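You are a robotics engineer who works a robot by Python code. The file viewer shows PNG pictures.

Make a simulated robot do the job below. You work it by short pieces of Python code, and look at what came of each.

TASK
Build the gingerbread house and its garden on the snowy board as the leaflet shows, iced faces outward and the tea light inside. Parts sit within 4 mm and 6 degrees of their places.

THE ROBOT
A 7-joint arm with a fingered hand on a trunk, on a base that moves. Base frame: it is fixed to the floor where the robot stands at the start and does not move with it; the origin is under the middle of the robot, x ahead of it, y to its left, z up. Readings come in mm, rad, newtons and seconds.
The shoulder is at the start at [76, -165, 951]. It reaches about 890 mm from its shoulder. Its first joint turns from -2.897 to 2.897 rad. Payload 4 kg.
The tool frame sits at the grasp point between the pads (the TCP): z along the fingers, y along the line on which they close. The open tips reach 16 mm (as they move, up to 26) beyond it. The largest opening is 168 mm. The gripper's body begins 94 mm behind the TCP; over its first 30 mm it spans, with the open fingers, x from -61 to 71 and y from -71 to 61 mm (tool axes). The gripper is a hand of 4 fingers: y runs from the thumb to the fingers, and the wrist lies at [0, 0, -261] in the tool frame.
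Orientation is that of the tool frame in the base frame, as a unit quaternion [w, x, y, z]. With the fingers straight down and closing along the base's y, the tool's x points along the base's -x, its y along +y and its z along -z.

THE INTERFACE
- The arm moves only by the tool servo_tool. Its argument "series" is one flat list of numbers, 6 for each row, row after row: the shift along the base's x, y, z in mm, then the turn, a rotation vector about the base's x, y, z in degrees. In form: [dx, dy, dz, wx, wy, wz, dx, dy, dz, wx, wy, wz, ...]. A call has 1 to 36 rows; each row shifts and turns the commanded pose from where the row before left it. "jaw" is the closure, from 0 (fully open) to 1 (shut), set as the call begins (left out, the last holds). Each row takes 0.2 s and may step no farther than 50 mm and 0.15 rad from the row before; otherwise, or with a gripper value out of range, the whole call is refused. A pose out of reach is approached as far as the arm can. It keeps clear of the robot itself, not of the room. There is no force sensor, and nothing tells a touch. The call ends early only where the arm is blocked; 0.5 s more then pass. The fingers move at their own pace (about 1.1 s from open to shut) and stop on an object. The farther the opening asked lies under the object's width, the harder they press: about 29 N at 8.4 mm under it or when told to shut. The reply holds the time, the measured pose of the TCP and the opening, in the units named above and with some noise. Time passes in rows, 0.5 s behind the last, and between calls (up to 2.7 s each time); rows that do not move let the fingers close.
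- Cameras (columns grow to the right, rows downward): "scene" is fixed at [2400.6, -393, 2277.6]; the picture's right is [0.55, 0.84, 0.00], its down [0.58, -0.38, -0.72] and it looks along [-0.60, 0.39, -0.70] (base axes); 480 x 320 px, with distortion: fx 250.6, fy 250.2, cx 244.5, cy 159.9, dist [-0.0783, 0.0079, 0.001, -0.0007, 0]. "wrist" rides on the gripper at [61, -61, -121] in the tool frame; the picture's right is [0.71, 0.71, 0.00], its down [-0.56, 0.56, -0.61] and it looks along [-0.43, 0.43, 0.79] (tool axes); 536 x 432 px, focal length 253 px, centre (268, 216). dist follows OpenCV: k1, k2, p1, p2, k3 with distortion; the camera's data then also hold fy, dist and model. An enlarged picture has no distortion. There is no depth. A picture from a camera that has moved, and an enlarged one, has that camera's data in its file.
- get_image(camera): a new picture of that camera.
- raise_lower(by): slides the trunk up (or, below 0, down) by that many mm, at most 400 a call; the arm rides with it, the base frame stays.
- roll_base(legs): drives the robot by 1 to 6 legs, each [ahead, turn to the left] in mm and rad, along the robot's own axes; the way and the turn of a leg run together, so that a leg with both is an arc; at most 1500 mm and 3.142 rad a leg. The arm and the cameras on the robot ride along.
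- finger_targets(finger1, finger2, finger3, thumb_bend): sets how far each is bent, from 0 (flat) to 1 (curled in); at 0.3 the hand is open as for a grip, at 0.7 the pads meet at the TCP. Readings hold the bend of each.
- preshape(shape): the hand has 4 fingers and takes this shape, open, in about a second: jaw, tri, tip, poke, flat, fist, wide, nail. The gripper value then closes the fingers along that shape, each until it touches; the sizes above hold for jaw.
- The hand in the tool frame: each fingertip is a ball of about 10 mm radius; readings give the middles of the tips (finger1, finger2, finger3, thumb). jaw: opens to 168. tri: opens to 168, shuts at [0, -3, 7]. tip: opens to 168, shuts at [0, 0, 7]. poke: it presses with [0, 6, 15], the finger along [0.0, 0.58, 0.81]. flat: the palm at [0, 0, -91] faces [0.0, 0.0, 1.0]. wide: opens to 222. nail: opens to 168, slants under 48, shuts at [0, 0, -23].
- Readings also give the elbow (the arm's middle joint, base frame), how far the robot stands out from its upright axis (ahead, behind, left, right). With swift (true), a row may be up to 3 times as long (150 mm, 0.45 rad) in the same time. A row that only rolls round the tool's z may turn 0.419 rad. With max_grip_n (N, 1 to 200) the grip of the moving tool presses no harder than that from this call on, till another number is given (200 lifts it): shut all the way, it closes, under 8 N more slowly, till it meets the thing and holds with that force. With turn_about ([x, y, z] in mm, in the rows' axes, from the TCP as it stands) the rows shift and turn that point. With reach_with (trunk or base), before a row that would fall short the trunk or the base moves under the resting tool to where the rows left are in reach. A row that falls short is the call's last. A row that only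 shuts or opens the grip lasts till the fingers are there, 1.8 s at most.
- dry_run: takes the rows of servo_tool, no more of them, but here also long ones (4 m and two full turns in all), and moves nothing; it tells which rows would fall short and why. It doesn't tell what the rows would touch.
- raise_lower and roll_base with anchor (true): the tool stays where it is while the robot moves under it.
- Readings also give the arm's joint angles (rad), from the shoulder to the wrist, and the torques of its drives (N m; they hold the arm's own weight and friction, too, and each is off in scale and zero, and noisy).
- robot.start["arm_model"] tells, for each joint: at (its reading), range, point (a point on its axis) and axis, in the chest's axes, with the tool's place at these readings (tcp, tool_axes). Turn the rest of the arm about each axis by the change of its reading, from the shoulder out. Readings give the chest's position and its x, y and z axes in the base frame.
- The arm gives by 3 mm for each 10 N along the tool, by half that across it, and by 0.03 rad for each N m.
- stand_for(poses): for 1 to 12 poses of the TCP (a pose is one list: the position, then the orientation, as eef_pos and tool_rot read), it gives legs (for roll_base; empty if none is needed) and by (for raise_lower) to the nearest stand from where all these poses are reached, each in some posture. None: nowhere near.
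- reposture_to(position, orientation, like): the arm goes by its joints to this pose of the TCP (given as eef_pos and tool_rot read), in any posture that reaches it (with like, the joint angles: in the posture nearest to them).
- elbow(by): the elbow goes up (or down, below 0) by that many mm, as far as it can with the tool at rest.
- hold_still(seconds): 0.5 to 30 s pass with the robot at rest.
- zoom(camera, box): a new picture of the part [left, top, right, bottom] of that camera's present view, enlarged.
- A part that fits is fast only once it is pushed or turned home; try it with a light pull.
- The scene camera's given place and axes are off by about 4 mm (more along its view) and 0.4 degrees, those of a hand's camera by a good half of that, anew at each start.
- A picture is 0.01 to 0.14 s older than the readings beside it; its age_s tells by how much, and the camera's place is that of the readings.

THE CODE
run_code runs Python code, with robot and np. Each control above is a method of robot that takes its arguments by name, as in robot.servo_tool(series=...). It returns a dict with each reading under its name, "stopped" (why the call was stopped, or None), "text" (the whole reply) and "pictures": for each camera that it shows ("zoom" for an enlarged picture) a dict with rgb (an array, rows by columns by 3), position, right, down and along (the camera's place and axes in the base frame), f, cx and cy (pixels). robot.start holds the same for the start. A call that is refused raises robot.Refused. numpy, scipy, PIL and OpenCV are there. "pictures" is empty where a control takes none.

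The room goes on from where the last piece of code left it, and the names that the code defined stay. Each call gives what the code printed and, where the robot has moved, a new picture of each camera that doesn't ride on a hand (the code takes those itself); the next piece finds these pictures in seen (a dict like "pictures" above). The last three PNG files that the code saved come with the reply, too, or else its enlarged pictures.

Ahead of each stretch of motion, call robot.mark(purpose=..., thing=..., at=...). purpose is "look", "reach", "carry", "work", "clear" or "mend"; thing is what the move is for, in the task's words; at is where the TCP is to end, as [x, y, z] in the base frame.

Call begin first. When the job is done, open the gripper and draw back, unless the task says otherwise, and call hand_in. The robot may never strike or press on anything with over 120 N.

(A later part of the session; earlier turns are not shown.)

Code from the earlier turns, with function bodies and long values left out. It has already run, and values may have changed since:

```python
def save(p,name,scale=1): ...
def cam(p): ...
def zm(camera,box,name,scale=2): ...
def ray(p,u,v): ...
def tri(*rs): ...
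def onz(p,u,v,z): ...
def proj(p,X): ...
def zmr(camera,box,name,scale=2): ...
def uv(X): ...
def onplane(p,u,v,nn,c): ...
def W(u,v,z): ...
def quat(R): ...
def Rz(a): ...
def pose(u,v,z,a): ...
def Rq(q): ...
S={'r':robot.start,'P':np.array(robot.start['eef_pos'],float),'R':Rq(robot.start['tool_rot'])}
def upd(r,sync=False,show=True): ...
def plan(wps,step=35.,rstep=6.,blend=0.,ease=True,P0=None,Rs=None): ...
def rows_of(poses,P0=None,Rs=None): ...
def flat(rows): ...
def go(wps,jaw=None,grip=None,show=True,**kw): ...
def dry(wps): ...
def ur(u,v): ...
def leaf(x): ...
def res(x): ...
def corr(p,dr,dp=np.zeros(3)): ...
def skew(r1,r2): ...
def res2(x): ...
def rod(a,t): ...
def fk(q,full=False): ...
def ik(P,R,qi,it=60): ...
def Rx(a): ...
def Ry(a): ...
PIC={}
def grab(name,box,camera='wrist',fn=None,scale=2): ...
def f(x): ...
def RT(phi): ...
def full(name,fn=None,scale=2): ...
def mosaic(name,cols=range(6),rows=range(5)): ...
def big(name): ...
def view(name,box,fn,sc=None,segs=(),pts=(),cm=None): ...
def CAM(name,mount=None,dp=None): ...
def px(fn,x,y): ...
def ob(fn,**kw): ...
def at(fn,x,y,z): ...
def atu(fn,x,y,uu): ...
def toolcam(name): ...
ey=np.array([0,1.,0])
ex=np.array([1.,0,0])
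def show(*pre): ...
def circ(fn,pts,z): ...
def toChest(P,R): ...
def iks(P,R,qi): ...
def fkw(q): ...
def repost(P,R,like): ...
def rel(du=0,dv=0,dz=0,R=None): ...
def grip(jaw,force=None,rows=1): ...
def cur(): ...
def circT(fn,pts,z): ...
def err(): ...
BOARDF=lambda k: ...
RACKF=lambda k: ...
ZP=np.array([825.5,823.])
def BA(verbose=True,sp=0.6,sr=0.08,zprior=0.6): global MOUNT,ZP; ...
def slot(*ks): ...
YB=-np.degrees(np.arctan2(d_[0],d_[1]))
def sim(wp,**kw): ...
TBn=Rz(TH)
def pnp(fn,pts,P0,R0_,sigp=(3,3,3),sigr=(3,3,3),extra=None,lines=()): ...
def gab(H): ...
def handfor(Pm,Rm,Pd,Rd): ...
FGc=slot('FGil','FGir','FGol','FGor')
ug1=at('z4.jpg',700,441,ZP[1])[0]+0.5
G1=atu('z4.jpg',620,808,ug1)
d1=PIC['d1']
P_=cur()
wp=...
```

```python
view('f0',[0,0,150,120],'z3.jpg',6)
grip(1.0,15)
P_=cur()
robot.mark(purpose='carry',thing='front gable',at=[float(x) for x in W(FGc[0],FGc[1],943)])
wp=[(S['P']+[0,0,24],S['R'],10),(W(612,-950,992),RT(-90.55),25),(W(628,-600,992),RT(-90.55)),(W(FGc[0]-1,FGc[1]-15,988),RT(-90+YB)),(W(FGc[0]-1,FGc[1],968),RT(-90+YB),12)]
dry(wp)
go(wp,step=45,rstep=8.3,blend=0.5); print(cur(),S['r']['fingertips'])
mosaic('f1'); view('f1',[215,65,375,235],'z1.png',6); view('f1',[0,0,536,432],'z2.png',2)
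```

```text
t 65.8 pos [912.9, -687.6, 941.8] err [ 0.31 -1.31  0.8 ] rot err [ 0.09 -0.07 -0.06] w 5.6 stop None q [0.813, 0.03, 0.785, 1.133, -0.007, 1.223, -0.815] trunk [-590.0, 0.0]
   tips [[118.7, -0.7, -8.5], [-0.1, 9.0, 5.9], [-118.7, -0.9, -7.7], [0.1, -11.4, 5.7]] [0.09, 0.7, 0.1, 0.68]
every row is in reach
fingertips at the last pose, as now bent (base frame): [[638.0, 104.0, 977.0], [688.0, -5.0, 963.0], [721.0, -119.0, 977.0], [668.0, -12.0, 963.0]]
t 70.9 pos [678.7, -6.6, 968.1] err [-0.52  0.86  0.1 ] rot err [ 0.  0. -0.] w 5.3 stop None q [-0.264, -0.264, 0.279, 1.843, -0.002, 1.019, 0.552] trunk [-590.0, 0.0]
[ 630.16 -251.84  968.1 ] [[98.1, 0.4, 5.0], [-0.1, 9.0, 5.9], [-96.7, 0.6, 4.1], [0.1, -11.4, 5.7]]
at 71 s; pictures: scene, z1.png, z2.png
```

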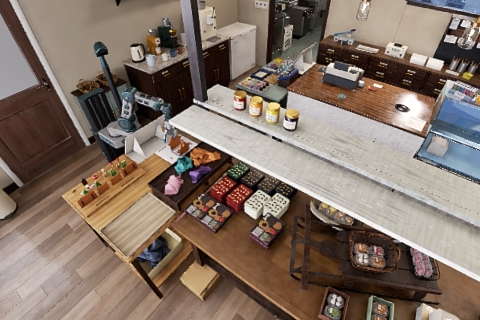

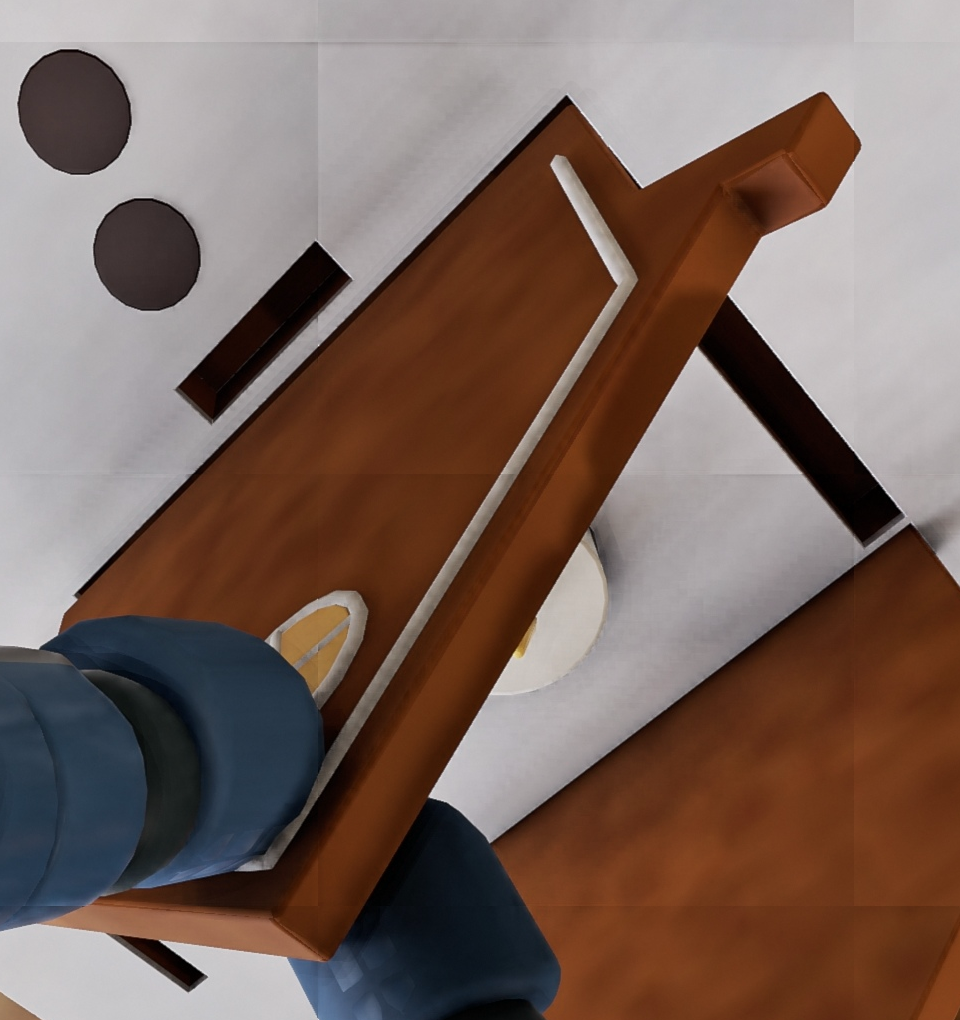

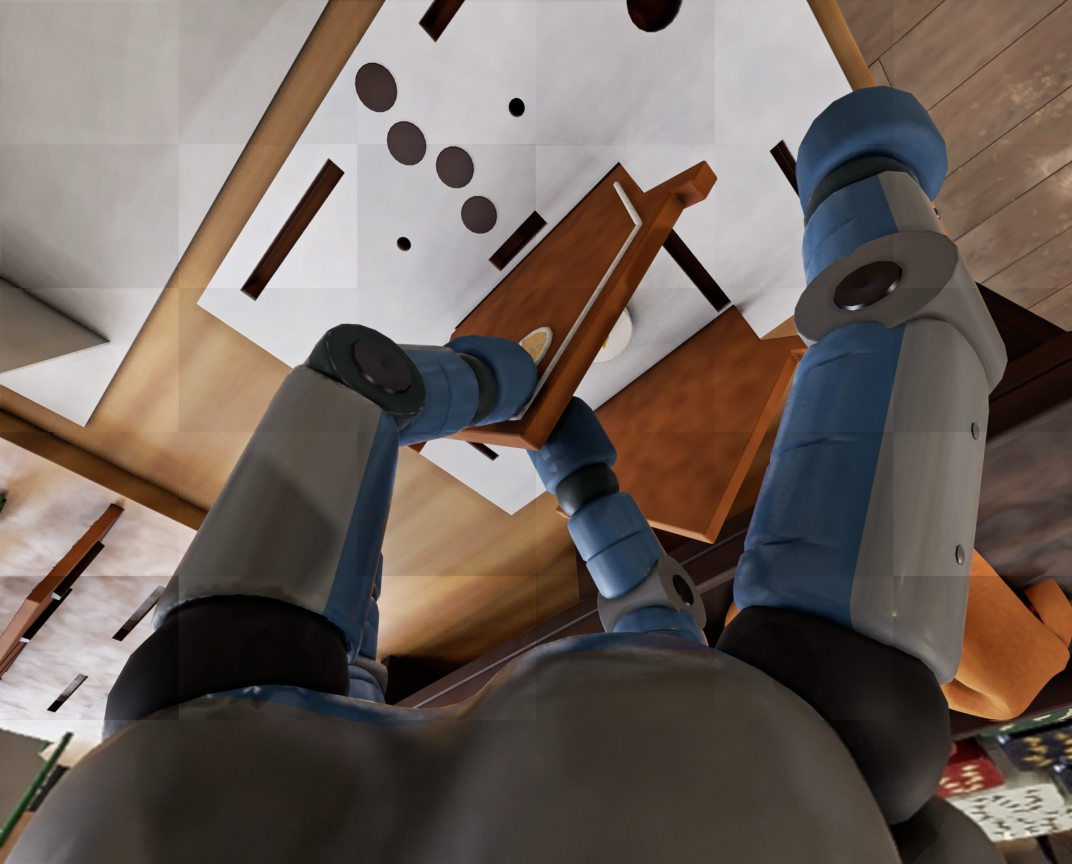

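```python
ob('z1.png',FGol=(567,94),FGor=(73,598),Dol=(316,240),Dil=(354,279),Dir=(212,425),Dor=(174,391),st1=(147,254),st2=(74,112),LWob=(905,515),LWib=(864,548),BGil=(912,523),TRib=(208,977),TRob=(189,993))
view('f1',[110,0,290,160],'z2.png',6)
g=gab(144)
P,R=pnp('z1.png',[(g['b1'],(570,106)),(g['b2'],(63,614)),(g['eave'],(641,189)),(g['hout'],(822,91)),(g['htop'],(786,152)),(g['hin'],(721,184)),(g['apex'],(272,915)),(g['apexb'],(328,962)),(g['houtb'],(862,145)),(g['htopb'],(827,206))],(631,-252.4,835),Rz(YB),sigp=(3,3,1))
```

```text
pose [ 629.19 -252.61  837.14] rot [-0.14 -0.06  0.16] res [ 0.04 -0.93  0.12  0.21 -1.3   0.32 -0.03 -0.22 -0.2  -0.2  -0.11 -0.19 -0.37 -0.17  0.51 -0.13  0.42  0.75  0.32  0.69]
at 71 s; pictures: z2.png
```

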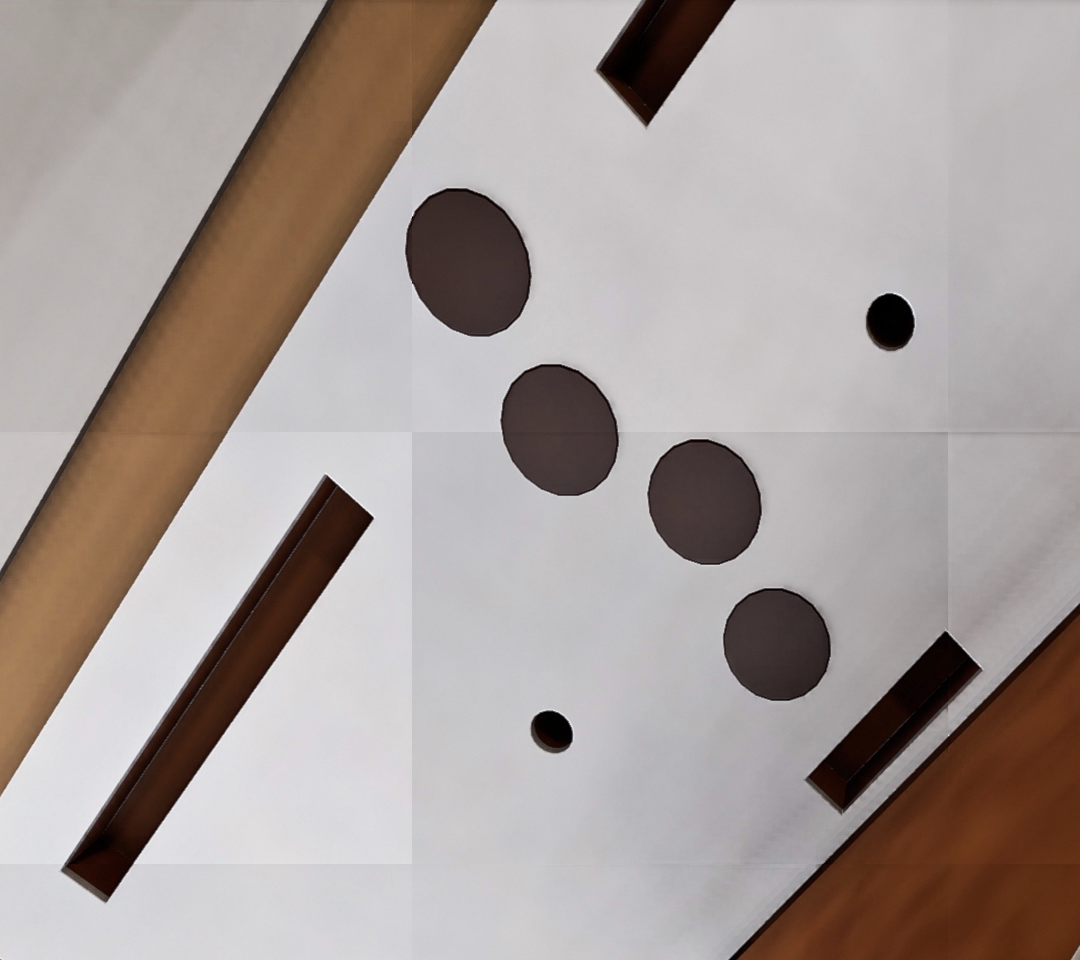

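```python
ob('z2.png',st4=(468,262),st3=(560,430),loL=(890,321),loR=(551,732),FLor=(595,70),FLir=(647,128),FRol=(325,474),FRil=(374,518),FRor=(60,870),FRir=(107,904))
view('f0',[0,0,150,120],'z3.jpg',6)
BA(2)
FGc=slot('FGil','FGir','FGol','FGor'); print(FGc)
print('slot',at('z1.png',567,94,ZP[0]),at('z1.png',73,598,ZP[0]))
for z in (835.5,837,838.5): print(z,at('z1.png',570,105,z),at('z1.png',63,614,z))
P,R=pnp('z1.png',[(g['b1'],(570,106)),(g['b2'],(63,614)),(g['eave'],(641,189)),(g['hout'],(822,91)),(g['htop'],(786,152)),(g['hin'],(721,184)),(g['apex'],(272,915)),(g['apexb'],(328,962)),(g['houtb'],(862,145)),(g['htopb'],(827,206))],(631,-252.4,835.5),Rz(YB),sigp=(3,3,1))
```

```text
mount [ 0.6  -1.53 -4.32  0.15  0.04 -0.04] sd [0.49 0.52 0.95 0.06 0.08 0.09] z board, rack [825.53 820.16] rms px 0.101
  e1 [ 0.28  0.17  0.09 -0.    0.02 -0.05]
  f1 [ 0.17  0.02 -0.4   0.06  0.01 -0.  ]
[ 631.18 -252.77  825.55]
slot [ 627.41 -192.26  825.53] [ 626.46 -313.64  825.53]
835.5 [ 626.65 -192.72  835.5 ] [ 624.99 -312.73  835.5 ]
837 [ 626.31 -192.69  837.  ] [ 624.65 -312.    837.  ]
838.5 [ 625.97 -192.67  838.5 ] [ 624.32 -311.26  838.5 ]
pose [ 629.66 -252.38  836.7 ] rot [-0.07 -0.09  0.14] res [ 0.04 -0.92  0.1   0.22 -1.3   0.33 -0.03 -0.23 -0.19 -0.2  -0.11 -0.19 -0.38 -0.16  0.5  -0.12  0.43  0.74  0.33  0.69]
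at 71 s; pictures: none, as the robot has not moved
```

```python
go([rel(1.6,-0.2,-6.3)],step=4,ease=False); print(cur())
mosaic('f2',range(2,5),range(0,4)); view('f2',[215,65,375,235],'z1.png',6); view('f2',[295,70,325,95],'z2.png',20); view('f2',[215,150,245,175],'z3.png',20)
```

```text
t 71.6 pos [680.6, -6.1, 961.4] err [-0.18  0.96 -0.3 ] rot err [ 0.09 -0.07 -0.  ] w 5.3 stop None q [-0.264, -0.264, 0.291, 1.845, -0.002, 1.002, 0.55] trunk [-590.0, 0.0]
[ 632.11 -252.06  961.4 ]
at 72 s; pictures: scene, z1.png, z2.png, z3.png
```

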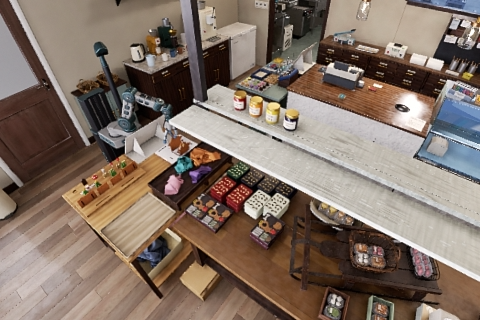

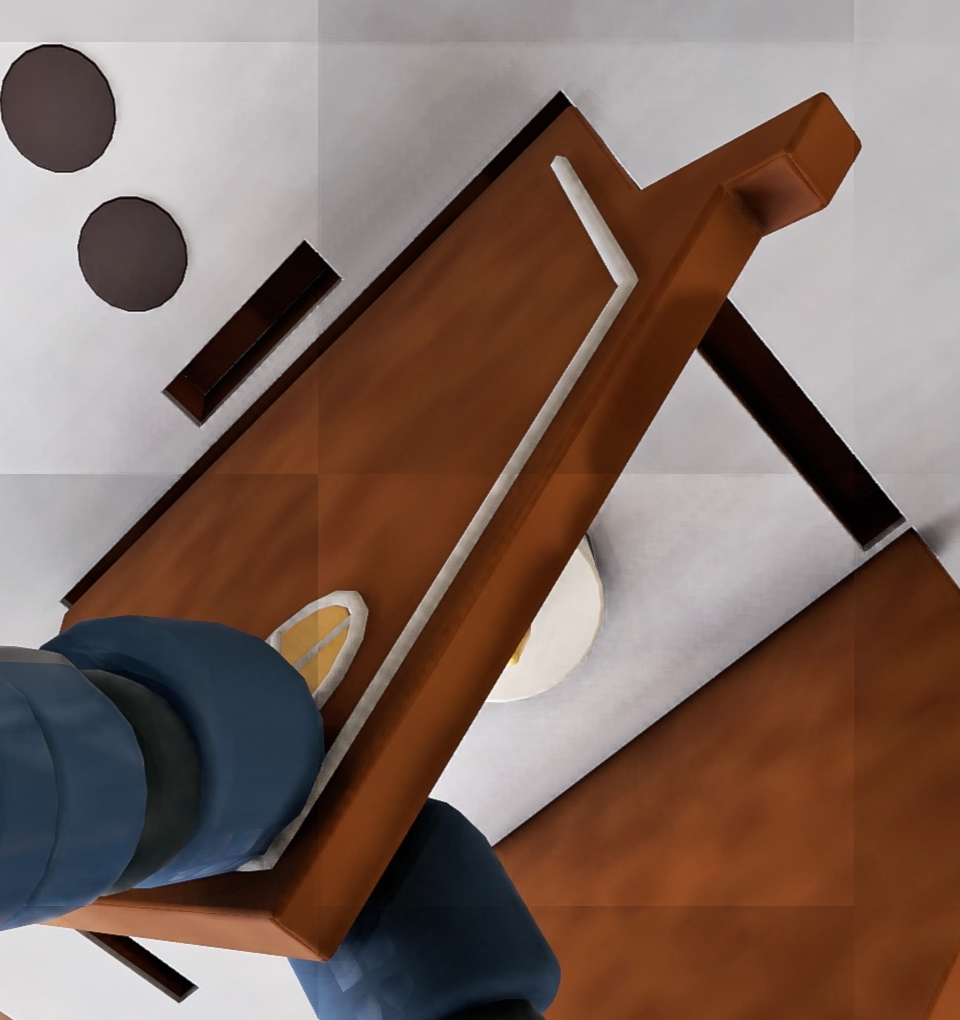

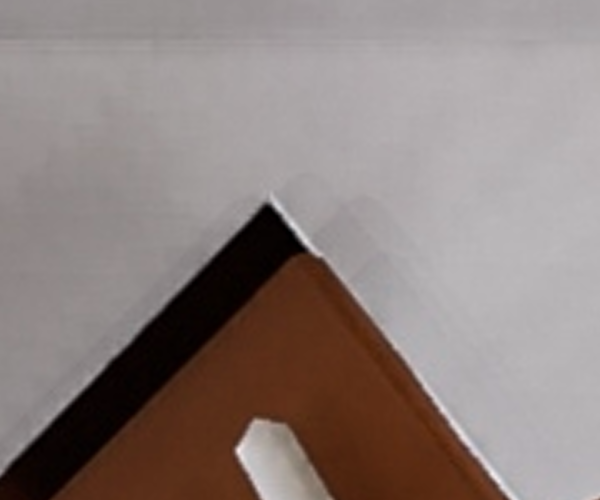

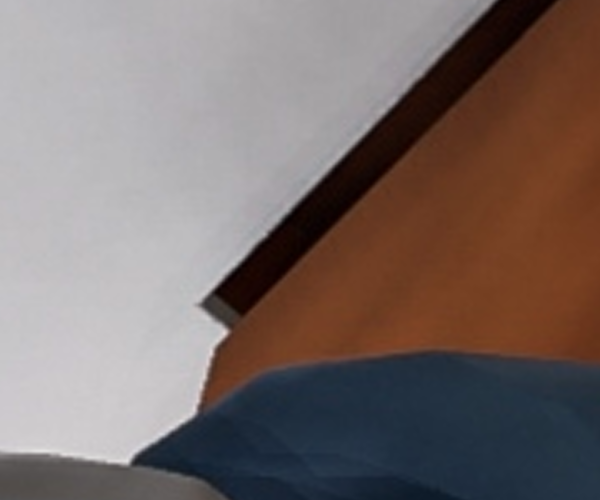

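```python
print('slot',at('z2.png',270,193,ZP[0]),at('z3.png',196,305,ZP[0]))
for z in (828,829,830): print(z,at('z2.png',310,245,z),at('z3.png',217,346,z))
```

```text
slot [ 627.6  -191.91  825.53] [ 626.36 -313.51  825.53]
828 [ 630.   -191.96  828.  ] [ 628.25 -313.47  828.  ]
829 [ 629.77 -191.94  829.  ] [ 628.02 -312.98  829.  ]
830 [ 629.54 -191.92  830.  ] [ 627.8 -312.5  830. ]
at 72 s; pictures: none, as the robot has not moved
```

```python
go([rel(-1.0,-0.5,-1.5),rel(-1.0,-0.5,-7)],step=2.5,ease=False); print(cur(),S['r']['joint torques'])
mosaic('f3',range(2,5),range(0,4)); view('f3',[215,65,375,235],'z1.png',6)
```

```text
t 72.6 pos [681.3, -7.4, 955.6] err [1.27 0.49 0.9 ] rot err [ 0.  0. -0.] w 5.3 stop None q [-0.26, -0.264, 0.302, 1.859, -0.002, 0.979, 0.548] trunk [-590.0, 0.0]
[ 632.29 -253.53  955.6 ] [-0.02, 0.26, -12.33, -6.05, -0.1, 0.04, 0.08]
at 73 s; pictures: scene, z1.png
```

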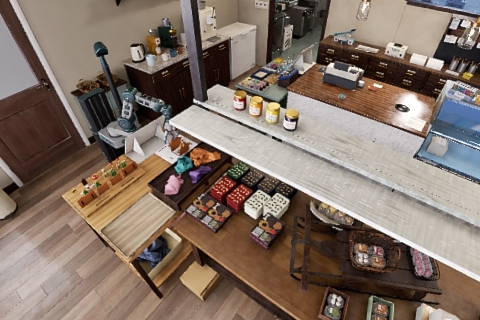

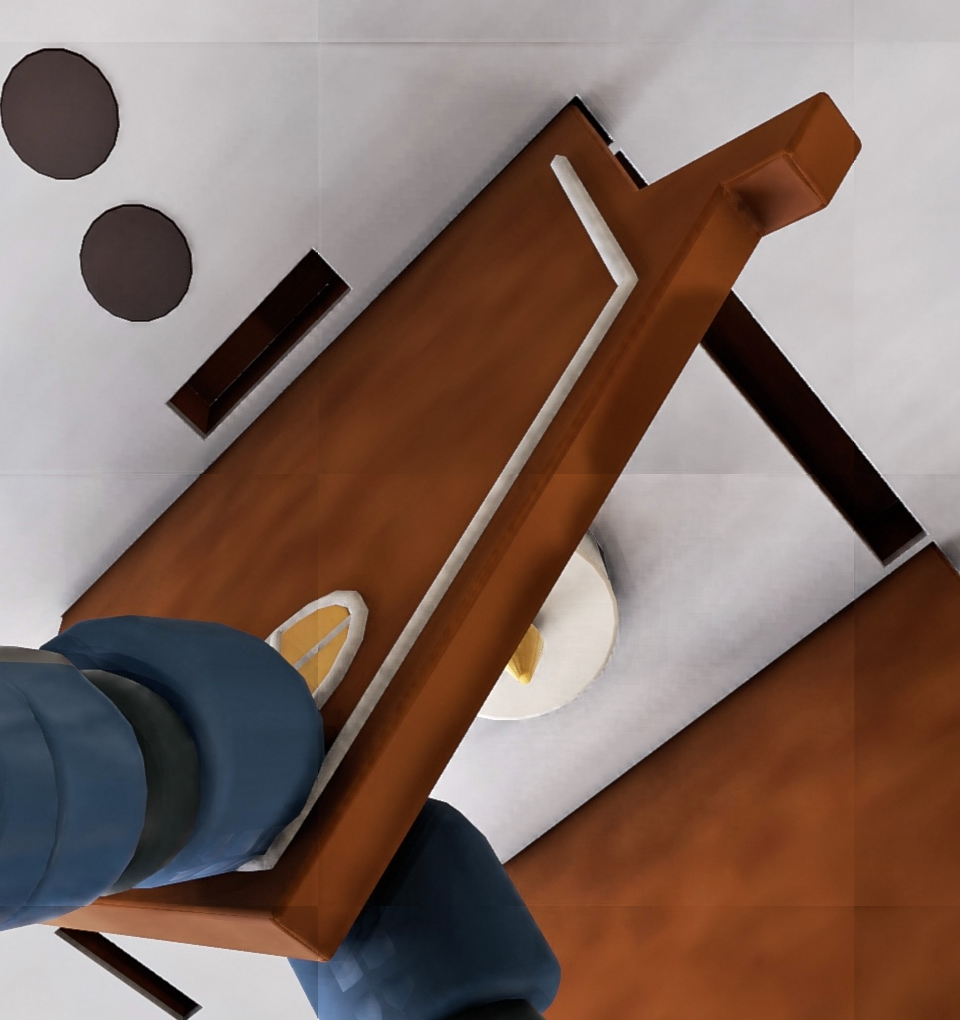

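```python
go([rel(0,0,-4)],step=3,ease=False); print(S['r']['joint torques'])
if err()[2]<2.2:
    go([rel(0,0,-9)],step=4,ease=False); print(cur(),S['r']['joint torques'])
    robot.mark(purpose='clear',thing='front gable',at=[float(x) for x in W(630,-260,1000)])
    grip(0.83)
mosaic('f4'); view('f4',[215,65,375,235],'z1.png',6); view('f4',[0,0,536,432],'z2.png',2)
```

```text
t 73.4 pos [680.8, -7.9, 952.0] err [ 0.77 -0.01  1.3 ] rot err [ 0.09 -0.07 -0.  ] w 5.4 stop None q [-0.26, -0.265, 0.307, 1.866, -0.002, 0.967, 0.548] trunk [-590.0, 0.0]
[-0.72, 0.05, -11.76, -5.87, -0.06, 0.1, 0.07]
t 74.3 pos [681.0, -8.7, 943.1] err [ 0.97 -0.81  1.4 ] rot err [ 0.09 -0.07 -0.  ] w 5.4 stop None q [-0.26, -0.265, 0.321, 1.88, -0.002, 0.937, 0.548] trunk [-590.0, 0.0]
[ 631.54 -254.63  943.1 ] [-0.47, -0.09, -11.79, -5.45, -0.08, 0.0, 0.06]
t 75.7 pos [680.9, -8.6, 942.8] err [ 0.87 -0.71  1.1 ] rot err [ 0.09 -0.07 -0.  ] w 29.3 stop None q [-0.26, -0.265, 0.323, 1.88, -0.002, 0.937, 0.55] trunk [-590.0, 0.0]
   tips [[121.9, -0.2, -11.1], [0.1, 23.9, 5.9], [-123.7, -0.9, -12.5], [-0.2, -24.2, 7.0]] [0.07, 0.63, 0.06, 0.63]
at 76 s; pictures: scene, z1.png, z2.png
```

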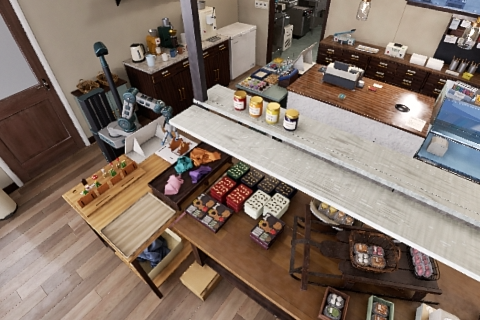

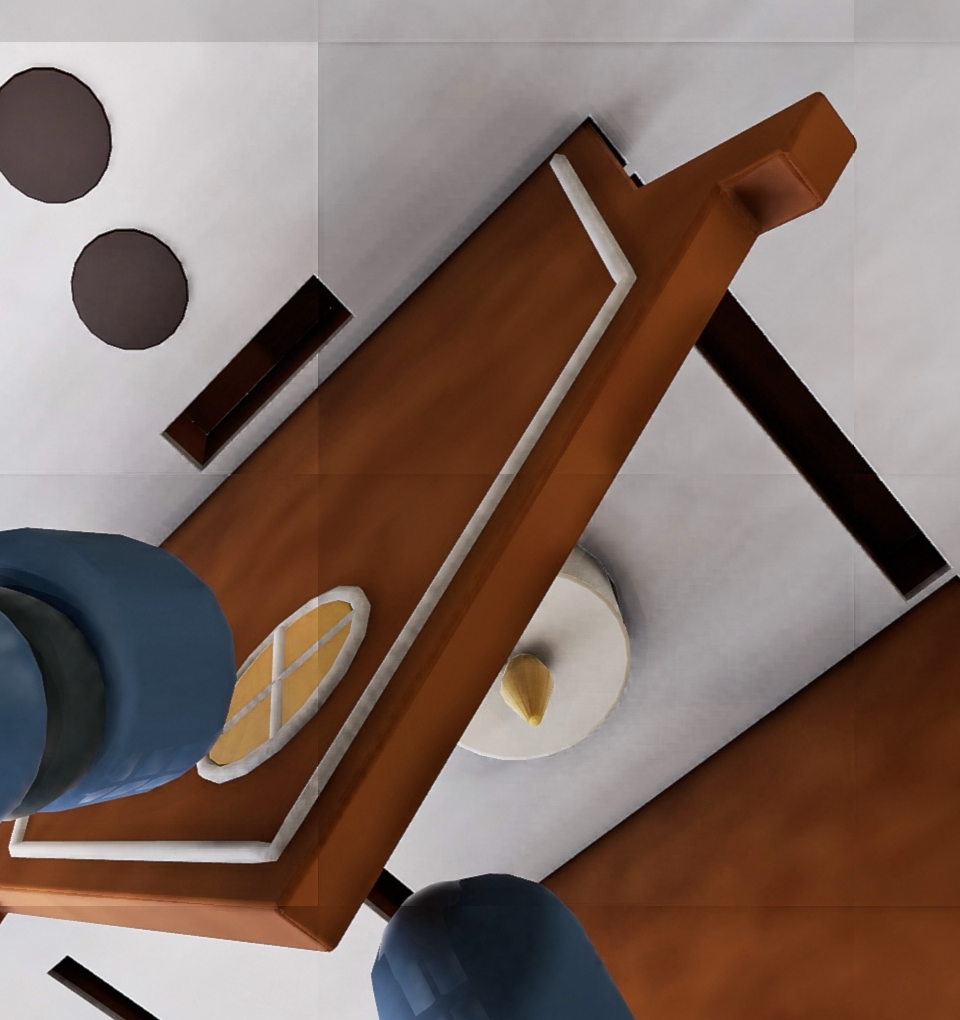

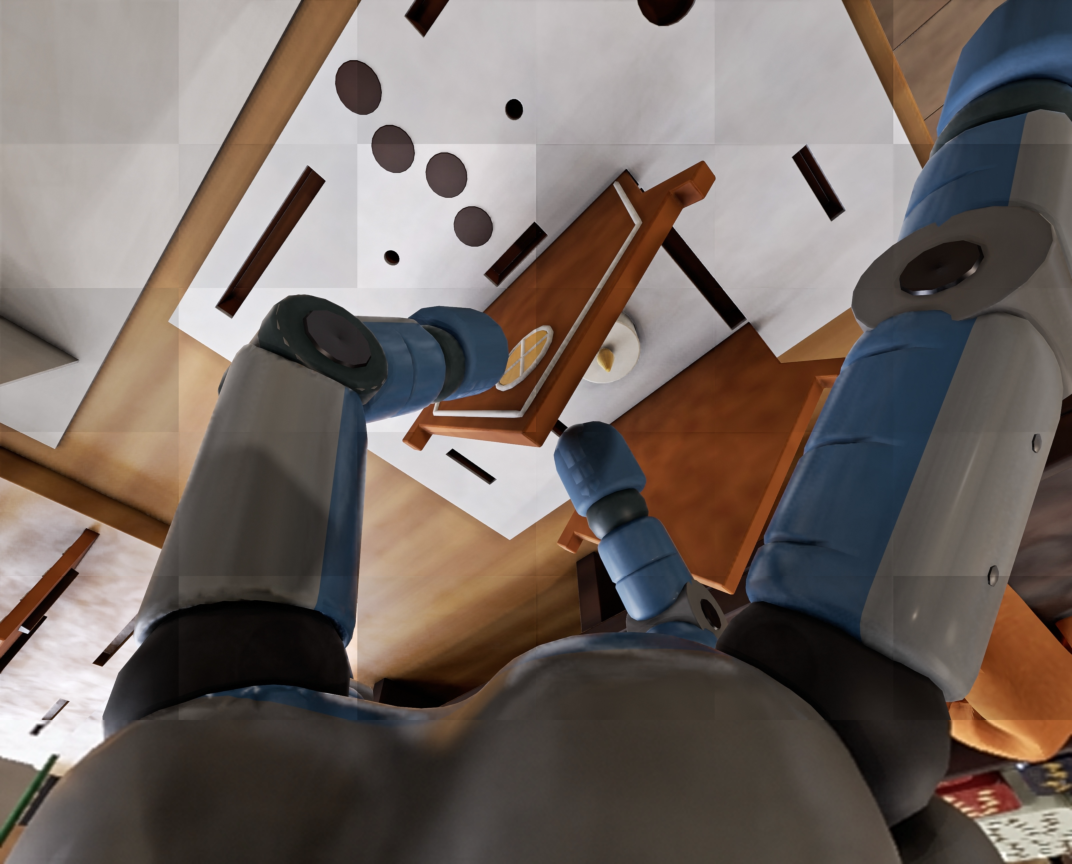

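```python
for nme,pt_,pl in [('e0',(389,371),('x',14)),('e0',(684,590),('x',12)),('c0',(322,329),('x',14)),('c0',(752,328),('y',-12)),('f4',(940,267),('y',-12)),('e0',(869,284),('y',-12))]:
    tc=toolcam(nme); print(nme,'pip',onplane(tc,pt_[0]/2,pt_[1]/2,ex if pl[0]=='x' else ey,pl[1]),PIC[nme]['tips'].ravel())
tc=toolcam('e0')
print('f2 closed: tip end',onplane(tc,560/2,410/2,ex,0),'dip',onplane(tc,590/2,488/2,ex,0),'mid',onplane(tc,620/2,545/2,ex,0),'prox',onplane(tc,660/2,630/2,ex,0))
view('b0',[160,160,340,305],'z4.jpg',6)
uw=at('z4.jpg',810,271,ZP[1])[0]+0.5; print('wall face',uw)
for k,x,y in [('w fr',660,430),('w fl',1007,432),('roof fr',42,463),('roof fl',579,466)]: print(k,atu('z4.jpg',x,y,uw-(0 if k[0]=='w' else 1.2)))
ut=470.0
for k,x,y in [('star tip',388,252),('star l',438,231),('star r',344,230),('tier3 l',484,154),('tier3 r',335,153),('tier2 l',517,100),('tier2 r',329,99),('neck l',440,206),('neck r',362,205),('slot top l',433,126),('slot top r',401,125)]: print(k,atu('z4.jpg',x,y,ut-0.7))
view('b0',[160,55,360,160],'z4.jpg',5.4)
print(at('z4.jpg',484,132,ZP[1]),at('z4.jpg',638,134,ZP[1]))
ud=at('z4.jpg',560,133,ZP[1])[0]+0.5
for k,x,y in [('door top',557,199),('door r',476,181),('door l',641,183),('knob',525,160)]: print(k,atu('z4.jpg',x,y,ud))
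show('cp')
view('b0',[320,170,536,300],'z1.png',5); view('b0',[440,50,536,170],'z2.png',6)
```

```text
e0 pip [ 14.   -49.17 -45.6 ] [ 98.6   0.    5.1   0.7  10.1   6.  -97.7   0.8   4.7  -0.5 -11.3   5.7]
e0 pip [ 12.    44.46 -43.28] [ 98.6   0.    5.1   0.7  10.1   6.  -97.7   0.8   4.7  -0.5 -11.3   5.7]
c0 pip [ 14.   -61.27 -49.14] [ 28.7  -0.3   5.3  -0.3  21.4   6.6 -20.2   0.2   6.7   0.2 -26.5   6. ]
c0 pip [ 62.4 -12.  -47.3] [ 28.7  -0.3   5.3  -0.3  21.4   6.6 -20.2   0.2   6.7   0.2 -26.5   6. ]
f4 pip [ 85.23 -12.   -58.96] [ 121.9   -0.2  -11.1    0.1   23.9    5.9 -123.7   -0.9  -12.5   -0.2  -24.2    7. ]
e0 pip [ 78.78 -12.   -54.92] [ 98.6   0.    5.1   0.7  10.1   6.  -97.7   0.8   4.7  -0.5 -11.3   5.7]
f2 closed: tip end [ 0.   13.23 19.23] dip [  0.    25.05 -10.47] mid [  0.    36.34 -26.04] prox [  0.    48.8  -47.73]
wall face 534.6013750410053
w fr [ 534.6  -960.28  887.85]
w fl [ 534.6  -873.81  888.69]
roof fr [  533.4  -1110.39   901.13]
roof fl [ 533.4  -979.93  902.32]
star tip [  469.3  -1018.98   904.  ]
star l [  469.3  -1009.12   895.95]
star r [  469.3  -1029.82   895.51]
tier3 l [  469.3  -1001.88   863.45]
tier3 r [  469.3  -1037.19   862.9 ]
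tier2 l [ 469.3  -995.91  837.5 ]
tier2 r [  469.3  -1043.     836.85]
neck l [  469.3  -1009.79   885.91]
neck r [  469.3  -1027.39   885.46]
slot top l [  469.3  -1015.43   850.31]
slot top r [  469.3  -1023.28   849.81]
[ 342.3  -985.71  820.16] [ 342.81 -950.24  820.16]
door top [ 343.06 -967.78  884.9 ]
door r [ 343.06 -984.47  868.59]
door l [ 343.06 -951.12  870.88]
knob [ 343.06 -975.29  847.85]
cp1 [ 335.41 -889.79  836.45]
cp2 [ 335.37 -875.24  836.57]
cp4 [ 347.93 -868.19  836.94]
at 76 s; pictures: z1.png, z2.png
```

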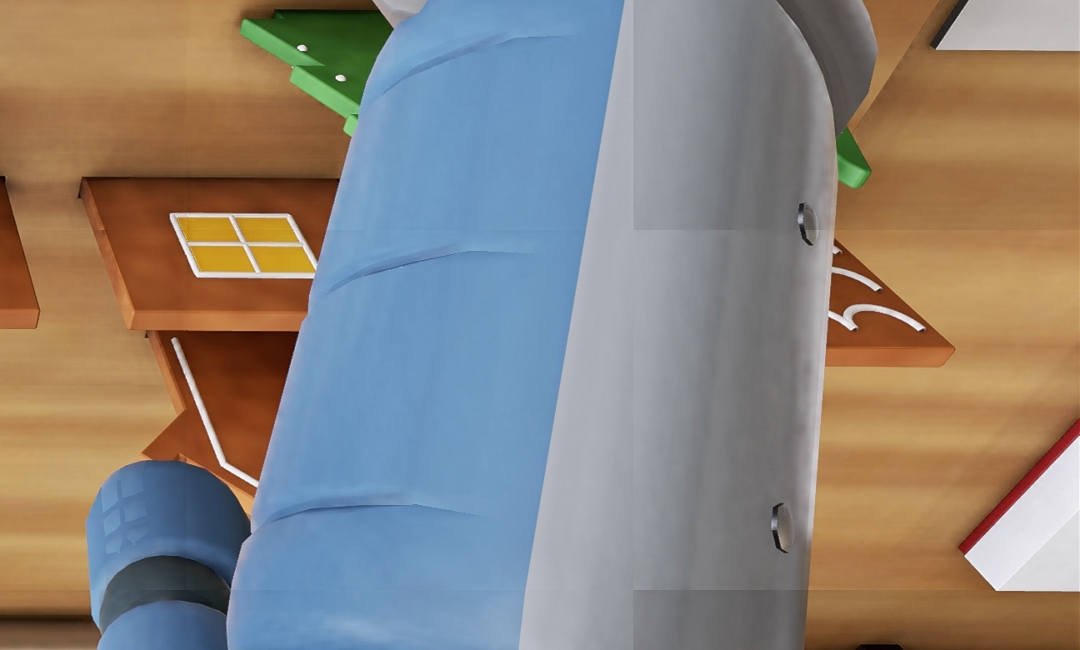

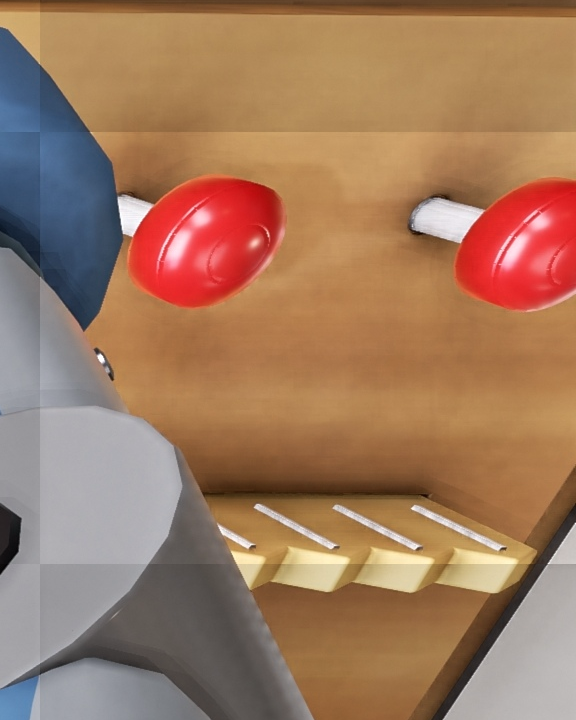

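```python
view('e0',[0,0,536,432],'z4.jpg',2)
for z in (890,910,930): print(z,at('z4.jpg',452,0,z),at('z4.jpg',160,420,z),at('z4.jpg',135,428,z))
view('e0',[40,0,260,240],'z1.png',4)
view('c0',[0,0,150,360],'z2.png',2.5)
view('b0',[320,170,536,300],'z3.jpg',5)
uw2=at('z3.jpg',200,177,ZP[1])[0]+0.5; print(uw2,atu('z3.jpg',132,313,uw2),atu('z3.jpg',955,348,uw2+1.6),atu('z3.jpg',246,244,uw2))
view('d1',[150,20,450,300],'z3.jpg'); print('d1 roof end',at('z3.jpg',140,218,901.7),at('z3.jpg',174,251,901.7),'wall2 end',at('z3.jpg',98,283,888.3),at('z3.jpg',131,311,888.3))
view('f0',[150,20,450,300],'z3.jpg'); print('f0 wall1 end',at('z3.jpg',163,219,888.3),at('z3.jpg',193,248,888.3),'roof end',at('z3.jpg',87,317,901.7),at('z3.jpg',120,345,901.7))
```

```text
890 [ 819.34 -308.72  890.  ] [824.33 -80.26 890.  ] [831.56 -66.24 890.  ]
910 [ 816.85 -309.74  910.  ] [ 821.35 -103.6   910.  ] [827.88 -90.94 910.  ]
930 [ 814.36 -310.77  930.  ] [ 818.38 -126.94  930.  ] [ 824.2  -115.65  930.  ]
535.238719823122 [ 535.24 -846.12  889.35] [ 536.84 -610.4   903.06] [ 535.24 -801.74  856.3 ]
d1 roof end [ 533.91 -739.22  901.7 ] [ 541.57 -739.45  901.7 ] wall2 end [ 534.   -759.69  888.3 ] [ 541.98 -759.64  888.3 ]
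f0 wall1 end [ 533.17 -959.48  888.3 ] [ 540.56 -959.64  888.3 ] roof end [ 533.21 -980.11  901.7 ] [ 540.84 -980.23  901.7 ]
at 76 s; pictures: z1.png, z2.png
```

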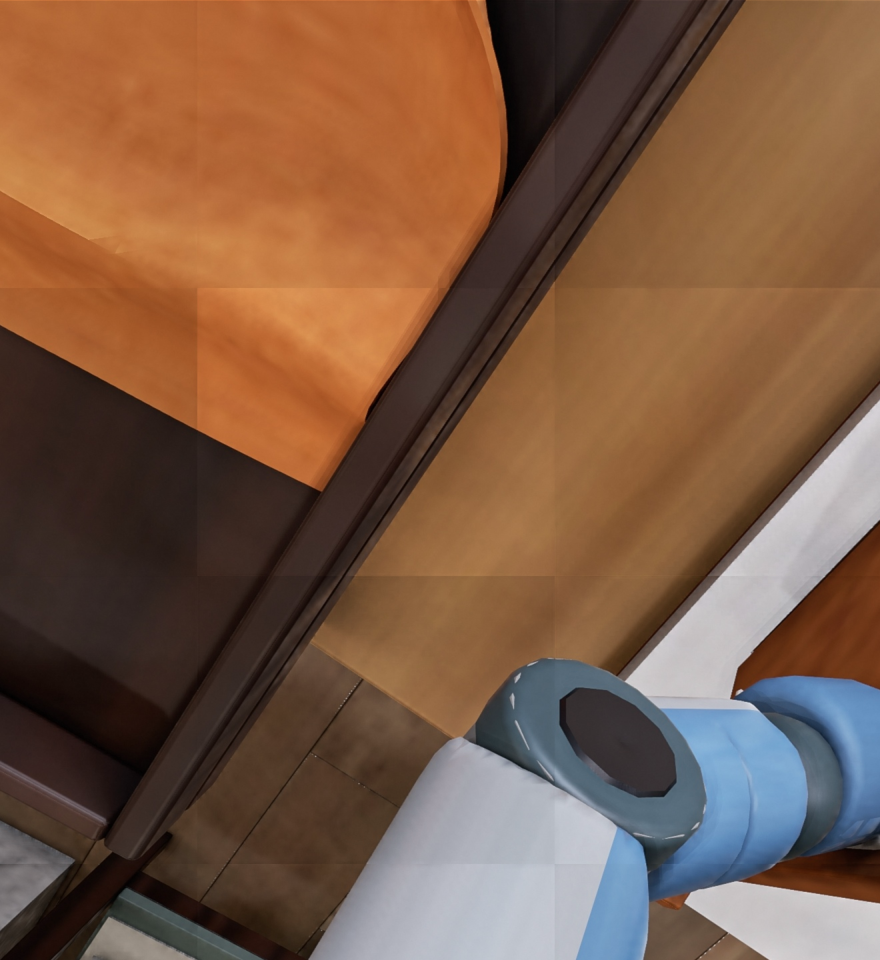

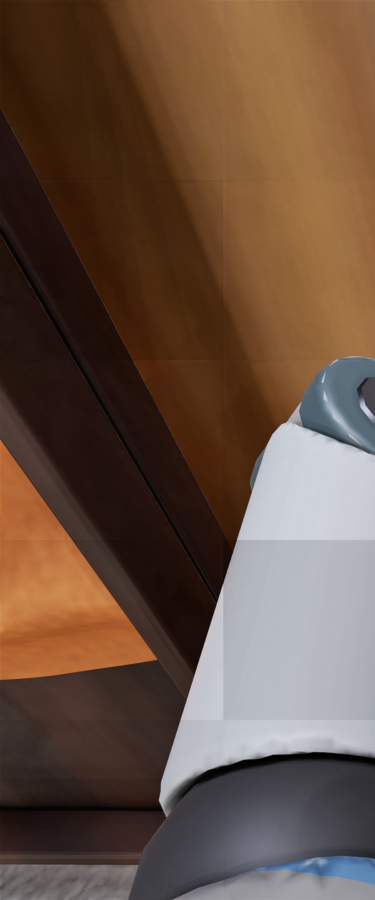

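```python
def Rt_(phi,ru=0,rv=0):
    """hand yawed by phi, then tilted about the table's u and v axes"""
    return TBn@Ry(rv)@Rx(ru)@TBn.T@RT(phi)
def fing(**kw):
    r=robot.finger_targets(**kw); upd(r); print('   tips',r['fingertips'],r['bend']); return r
def tipsW():
    r=S['r']; return np.array([uv(np.array(r['eef_pos'])+Rq(r['tool_rot'])@np.array(t)) for t in r['fingertips']])
Rw2=Rt_(-90.55,ru=3.0); print(TBn.T@Rw2@[1,0,0])
P_=cur()
wp=[(W(P_[0],P_[1],985),S['R'],20),(W(620,-400,995),RT(-90.55)),(W(590,-690,975),Rw2),(W(537.3,-802.9,935),Rw2)]
dry(wp)
robot.mark(purpose='reach',thing='left side wall',at=[float(x) for x in W(537.3,-802.9,889)])
go(wp,step=45,blend=0.5); print(cur())
fing(finger1=0.0,finger3=0.0); print(tipsW())
mosaic('g0'); view('g0',[0,0,536,432],'z1.png',2)
```

```text
[0.01 1.   0.05]
every row is in reach
fingertips at the last pose, as now bent (base frame): [[749.0, -440.0, 953.0], [814.0, -545.0, 930.0], [835.0, -670.0, 941.0], [769.0, -562.0, 929.0]]
t 79.5 pos [792.9, -554.6, 933.7] err [ 1.49 -0.8  -1.3 ] rot err [0.02 0.17 0.1 ] w 29.2 stop None q [0.773, -0.068, 0.244, 2.028, -0.065, 0.904, -0.637] trunk [-590.0, 0.0]
[ 538.22 -803.92  933.7 ]
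t 80.4 pos [792.9, -554.4, 933.8] err [ 1.49 -0.6  -1.2 ] rot err [0.02 0.17 0.1 ] w 118.2 stop None q [0.773, -0.068, 0.243, 2.028, -0.061, 0.904, -0.637] trunk [-590.0, 0.0]
   tips [[129.6, -0.3, -18.9], [0.1, 23.9, 5.9], [-125.9, -0.2, -14.8], [-0.2, -24.2, 7.0]] [0.0, 0.63, 0.0, 0.63]
[[ 539.07 -675.36  959.64]
 [ 562.17 -803.5   927.84]
 [ 537.13 -930.22  941.82]
 [ 514.07 -803.37  926.87]]
at 80 s; pictures: scene, z1.png
```

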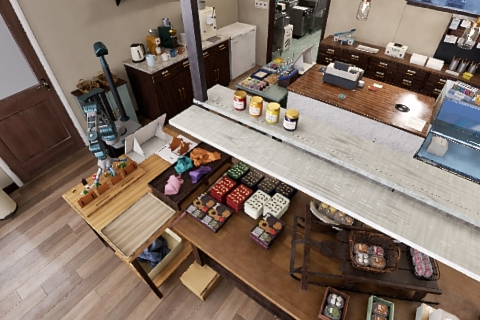

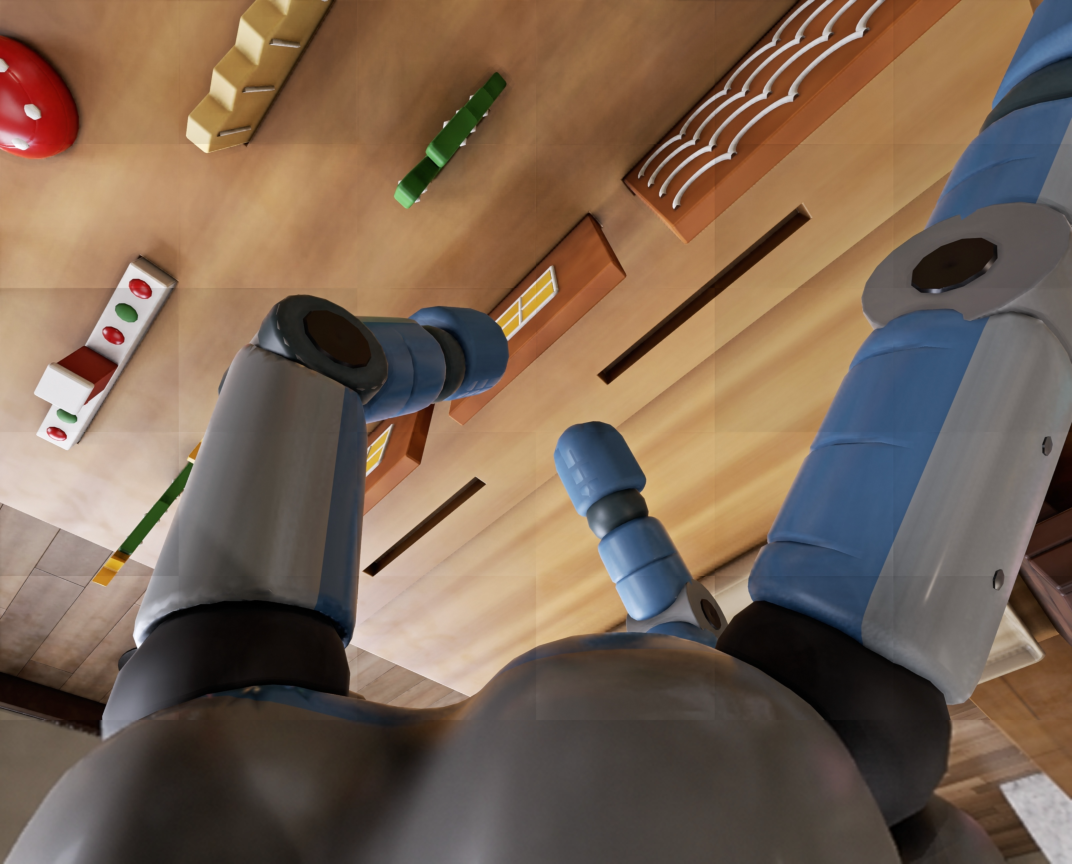

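```python
view('g0',[190,80,360,230],'z1.png',6); view('g0',[0,0,180,160],'z2.png',6); view('g0',[170,170,330,300],'z3.png',6)
```

```text
at 80 s; pictures: z1.png, z2.png, z3.png
```

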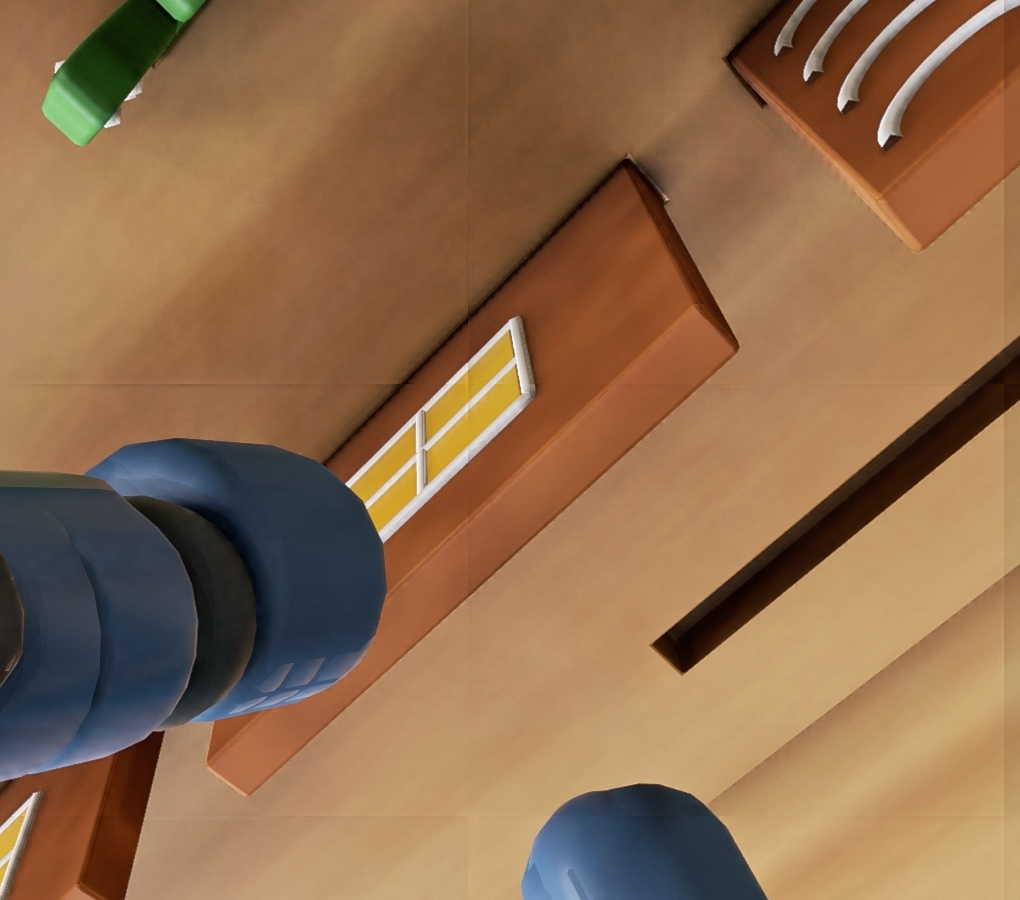

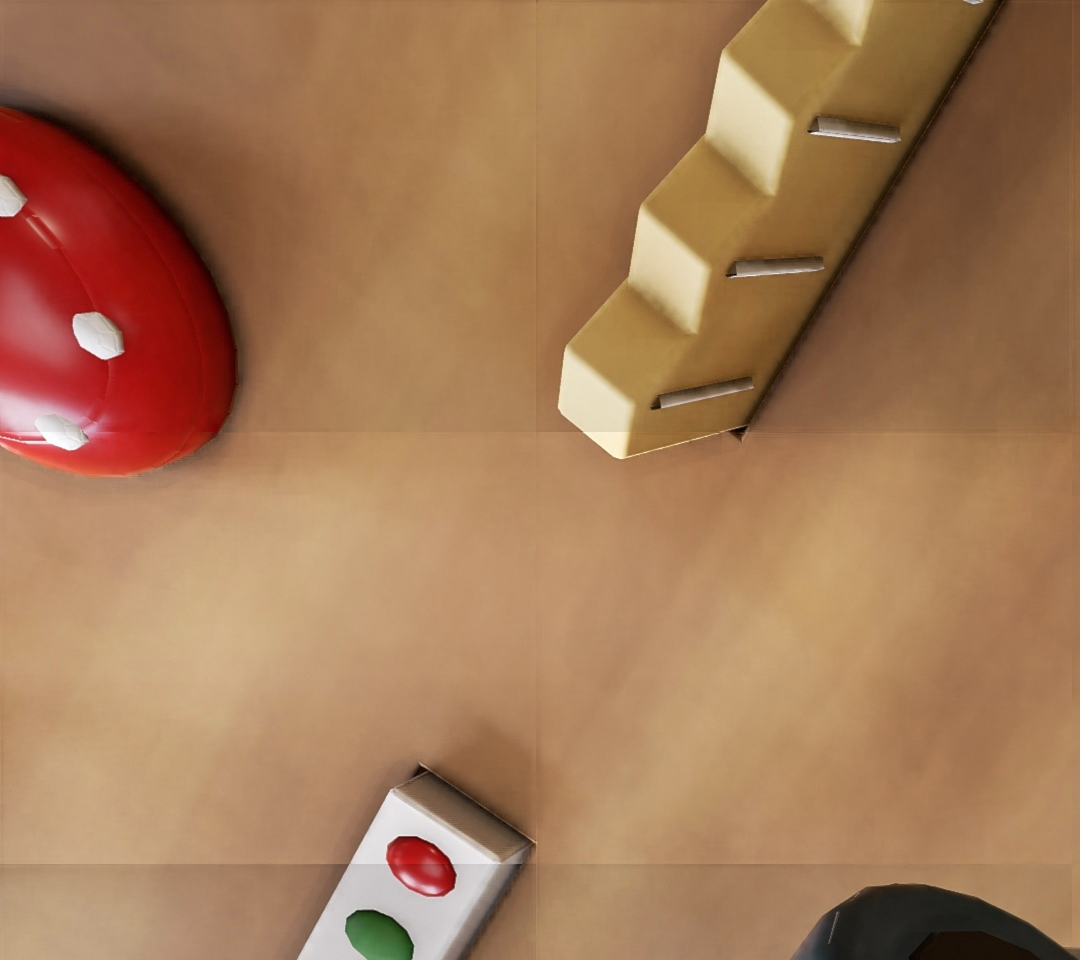

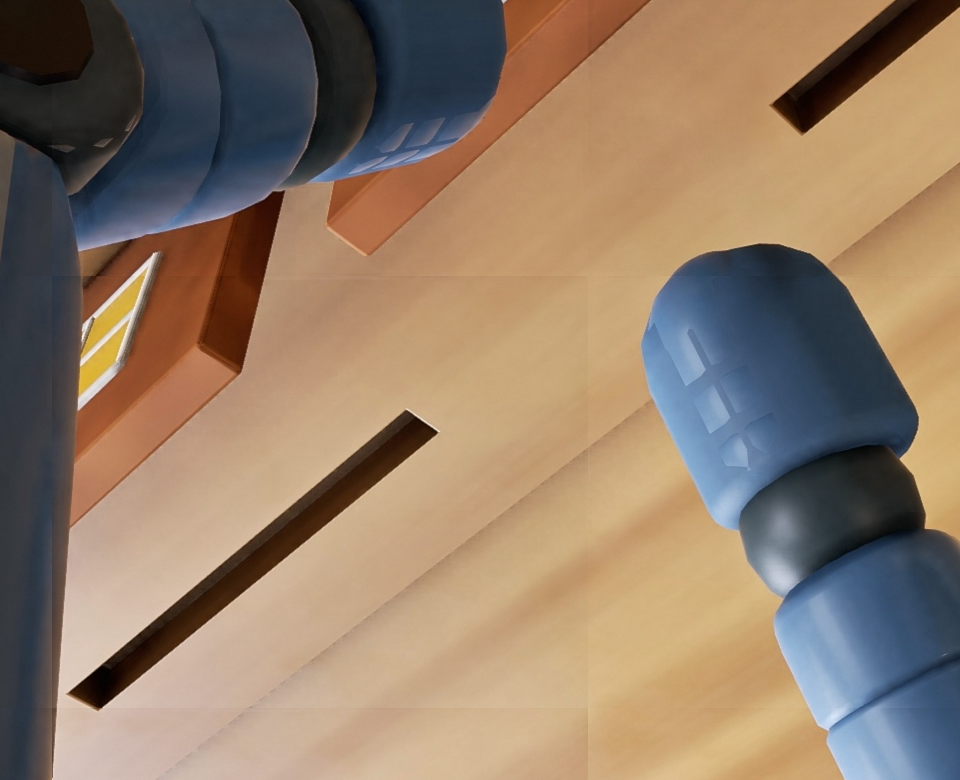

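```python
ob('z2.png',rg6=(421,866),rg5=(379,937),rsL=(421,763),cp5=(98,336),cp3=(62,432))
ob('z1.png',w2c=(421,451),Kg2fr=(650,646),Kg2br=(682,676),Kw2fl=(627,154),Kw2bl=(669,201),Kr2fr=(723,57))
ob('z3.png',Kg1fl=(407,409),Kg1bl=(440,432),Kg1fr=(66,694),Kg1br=(100,711))
BA(1); show('w2','Kw2','Kg')
for z in (888,889.5): print(z,[at('z1.png',x,y,z) for x,y in [(698,303),(740,349),(206,764),(248,797)]])
print([at('z1.png',x,y,902) for x,y in [(882,199),(918,253)]],[at('z3.png',x,y,888.5) for x,y in [(199,344),(241,373)]])
```

```text
mount [ 0.55 -1.51 -4.33  0.16  0.08 -0.09] sd [0.49 0.51 0.95 0.06 0.08 0.09] z board, rack [825.52 820.63] rms px 0.574
  outlier ('b0', 'cp3') [-5.71  0.85]
  outlier ('b0', 'cp5') [10.75 -0.44]
  g0 [ 0.73  0.37 -0.17  0.04 -0.05  0.04]
Kg1bl [ 607.4  -910.33  820.63]
Kg1br [  606.33 -1032.     820.63]
Kg1fl [ 598.29 -910.22  820.63]
Kg1fr [  596.91 -1032.1    820.63]
Kg2br [ 608.44 -811.57  820.63]
Kg2fl [ 600.74 -689.61  820.63]
Kg2fr [ 599.46 -811.48  820.63]
Kw2bl [ 543.98 -758.69  820.63]
Kw2fl [ 534.44 -758.67  820.63]
w2c [ 533.61 -802.73  857.71]
888 [array([ 535.48, -759.81,  888.  ]), array([ 542.98, -759.84,  888.  ]), array([ 534.52, -846.28,  888.  ]), array([ 542.11, -846.59,  888.  ])]
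889.5 [array([ 534.96, -759.68,  889.5 ]), array([ 542.4 , -759.71,  889.5 ]), array([ 534.01, -845.39,  889.5 ]), array([ 541.53, -845.71,  889.5 ])]
[array([ 536.08, -739.04,  902.  ]), array([ 543.04, -739.61,  902.  ])] [array([ 534.15, -874.18,  888.5 ]), array([ 541.68, -874.41,  888.5 ])]
at 80 s; pictures: none, as the robot has not moved
```

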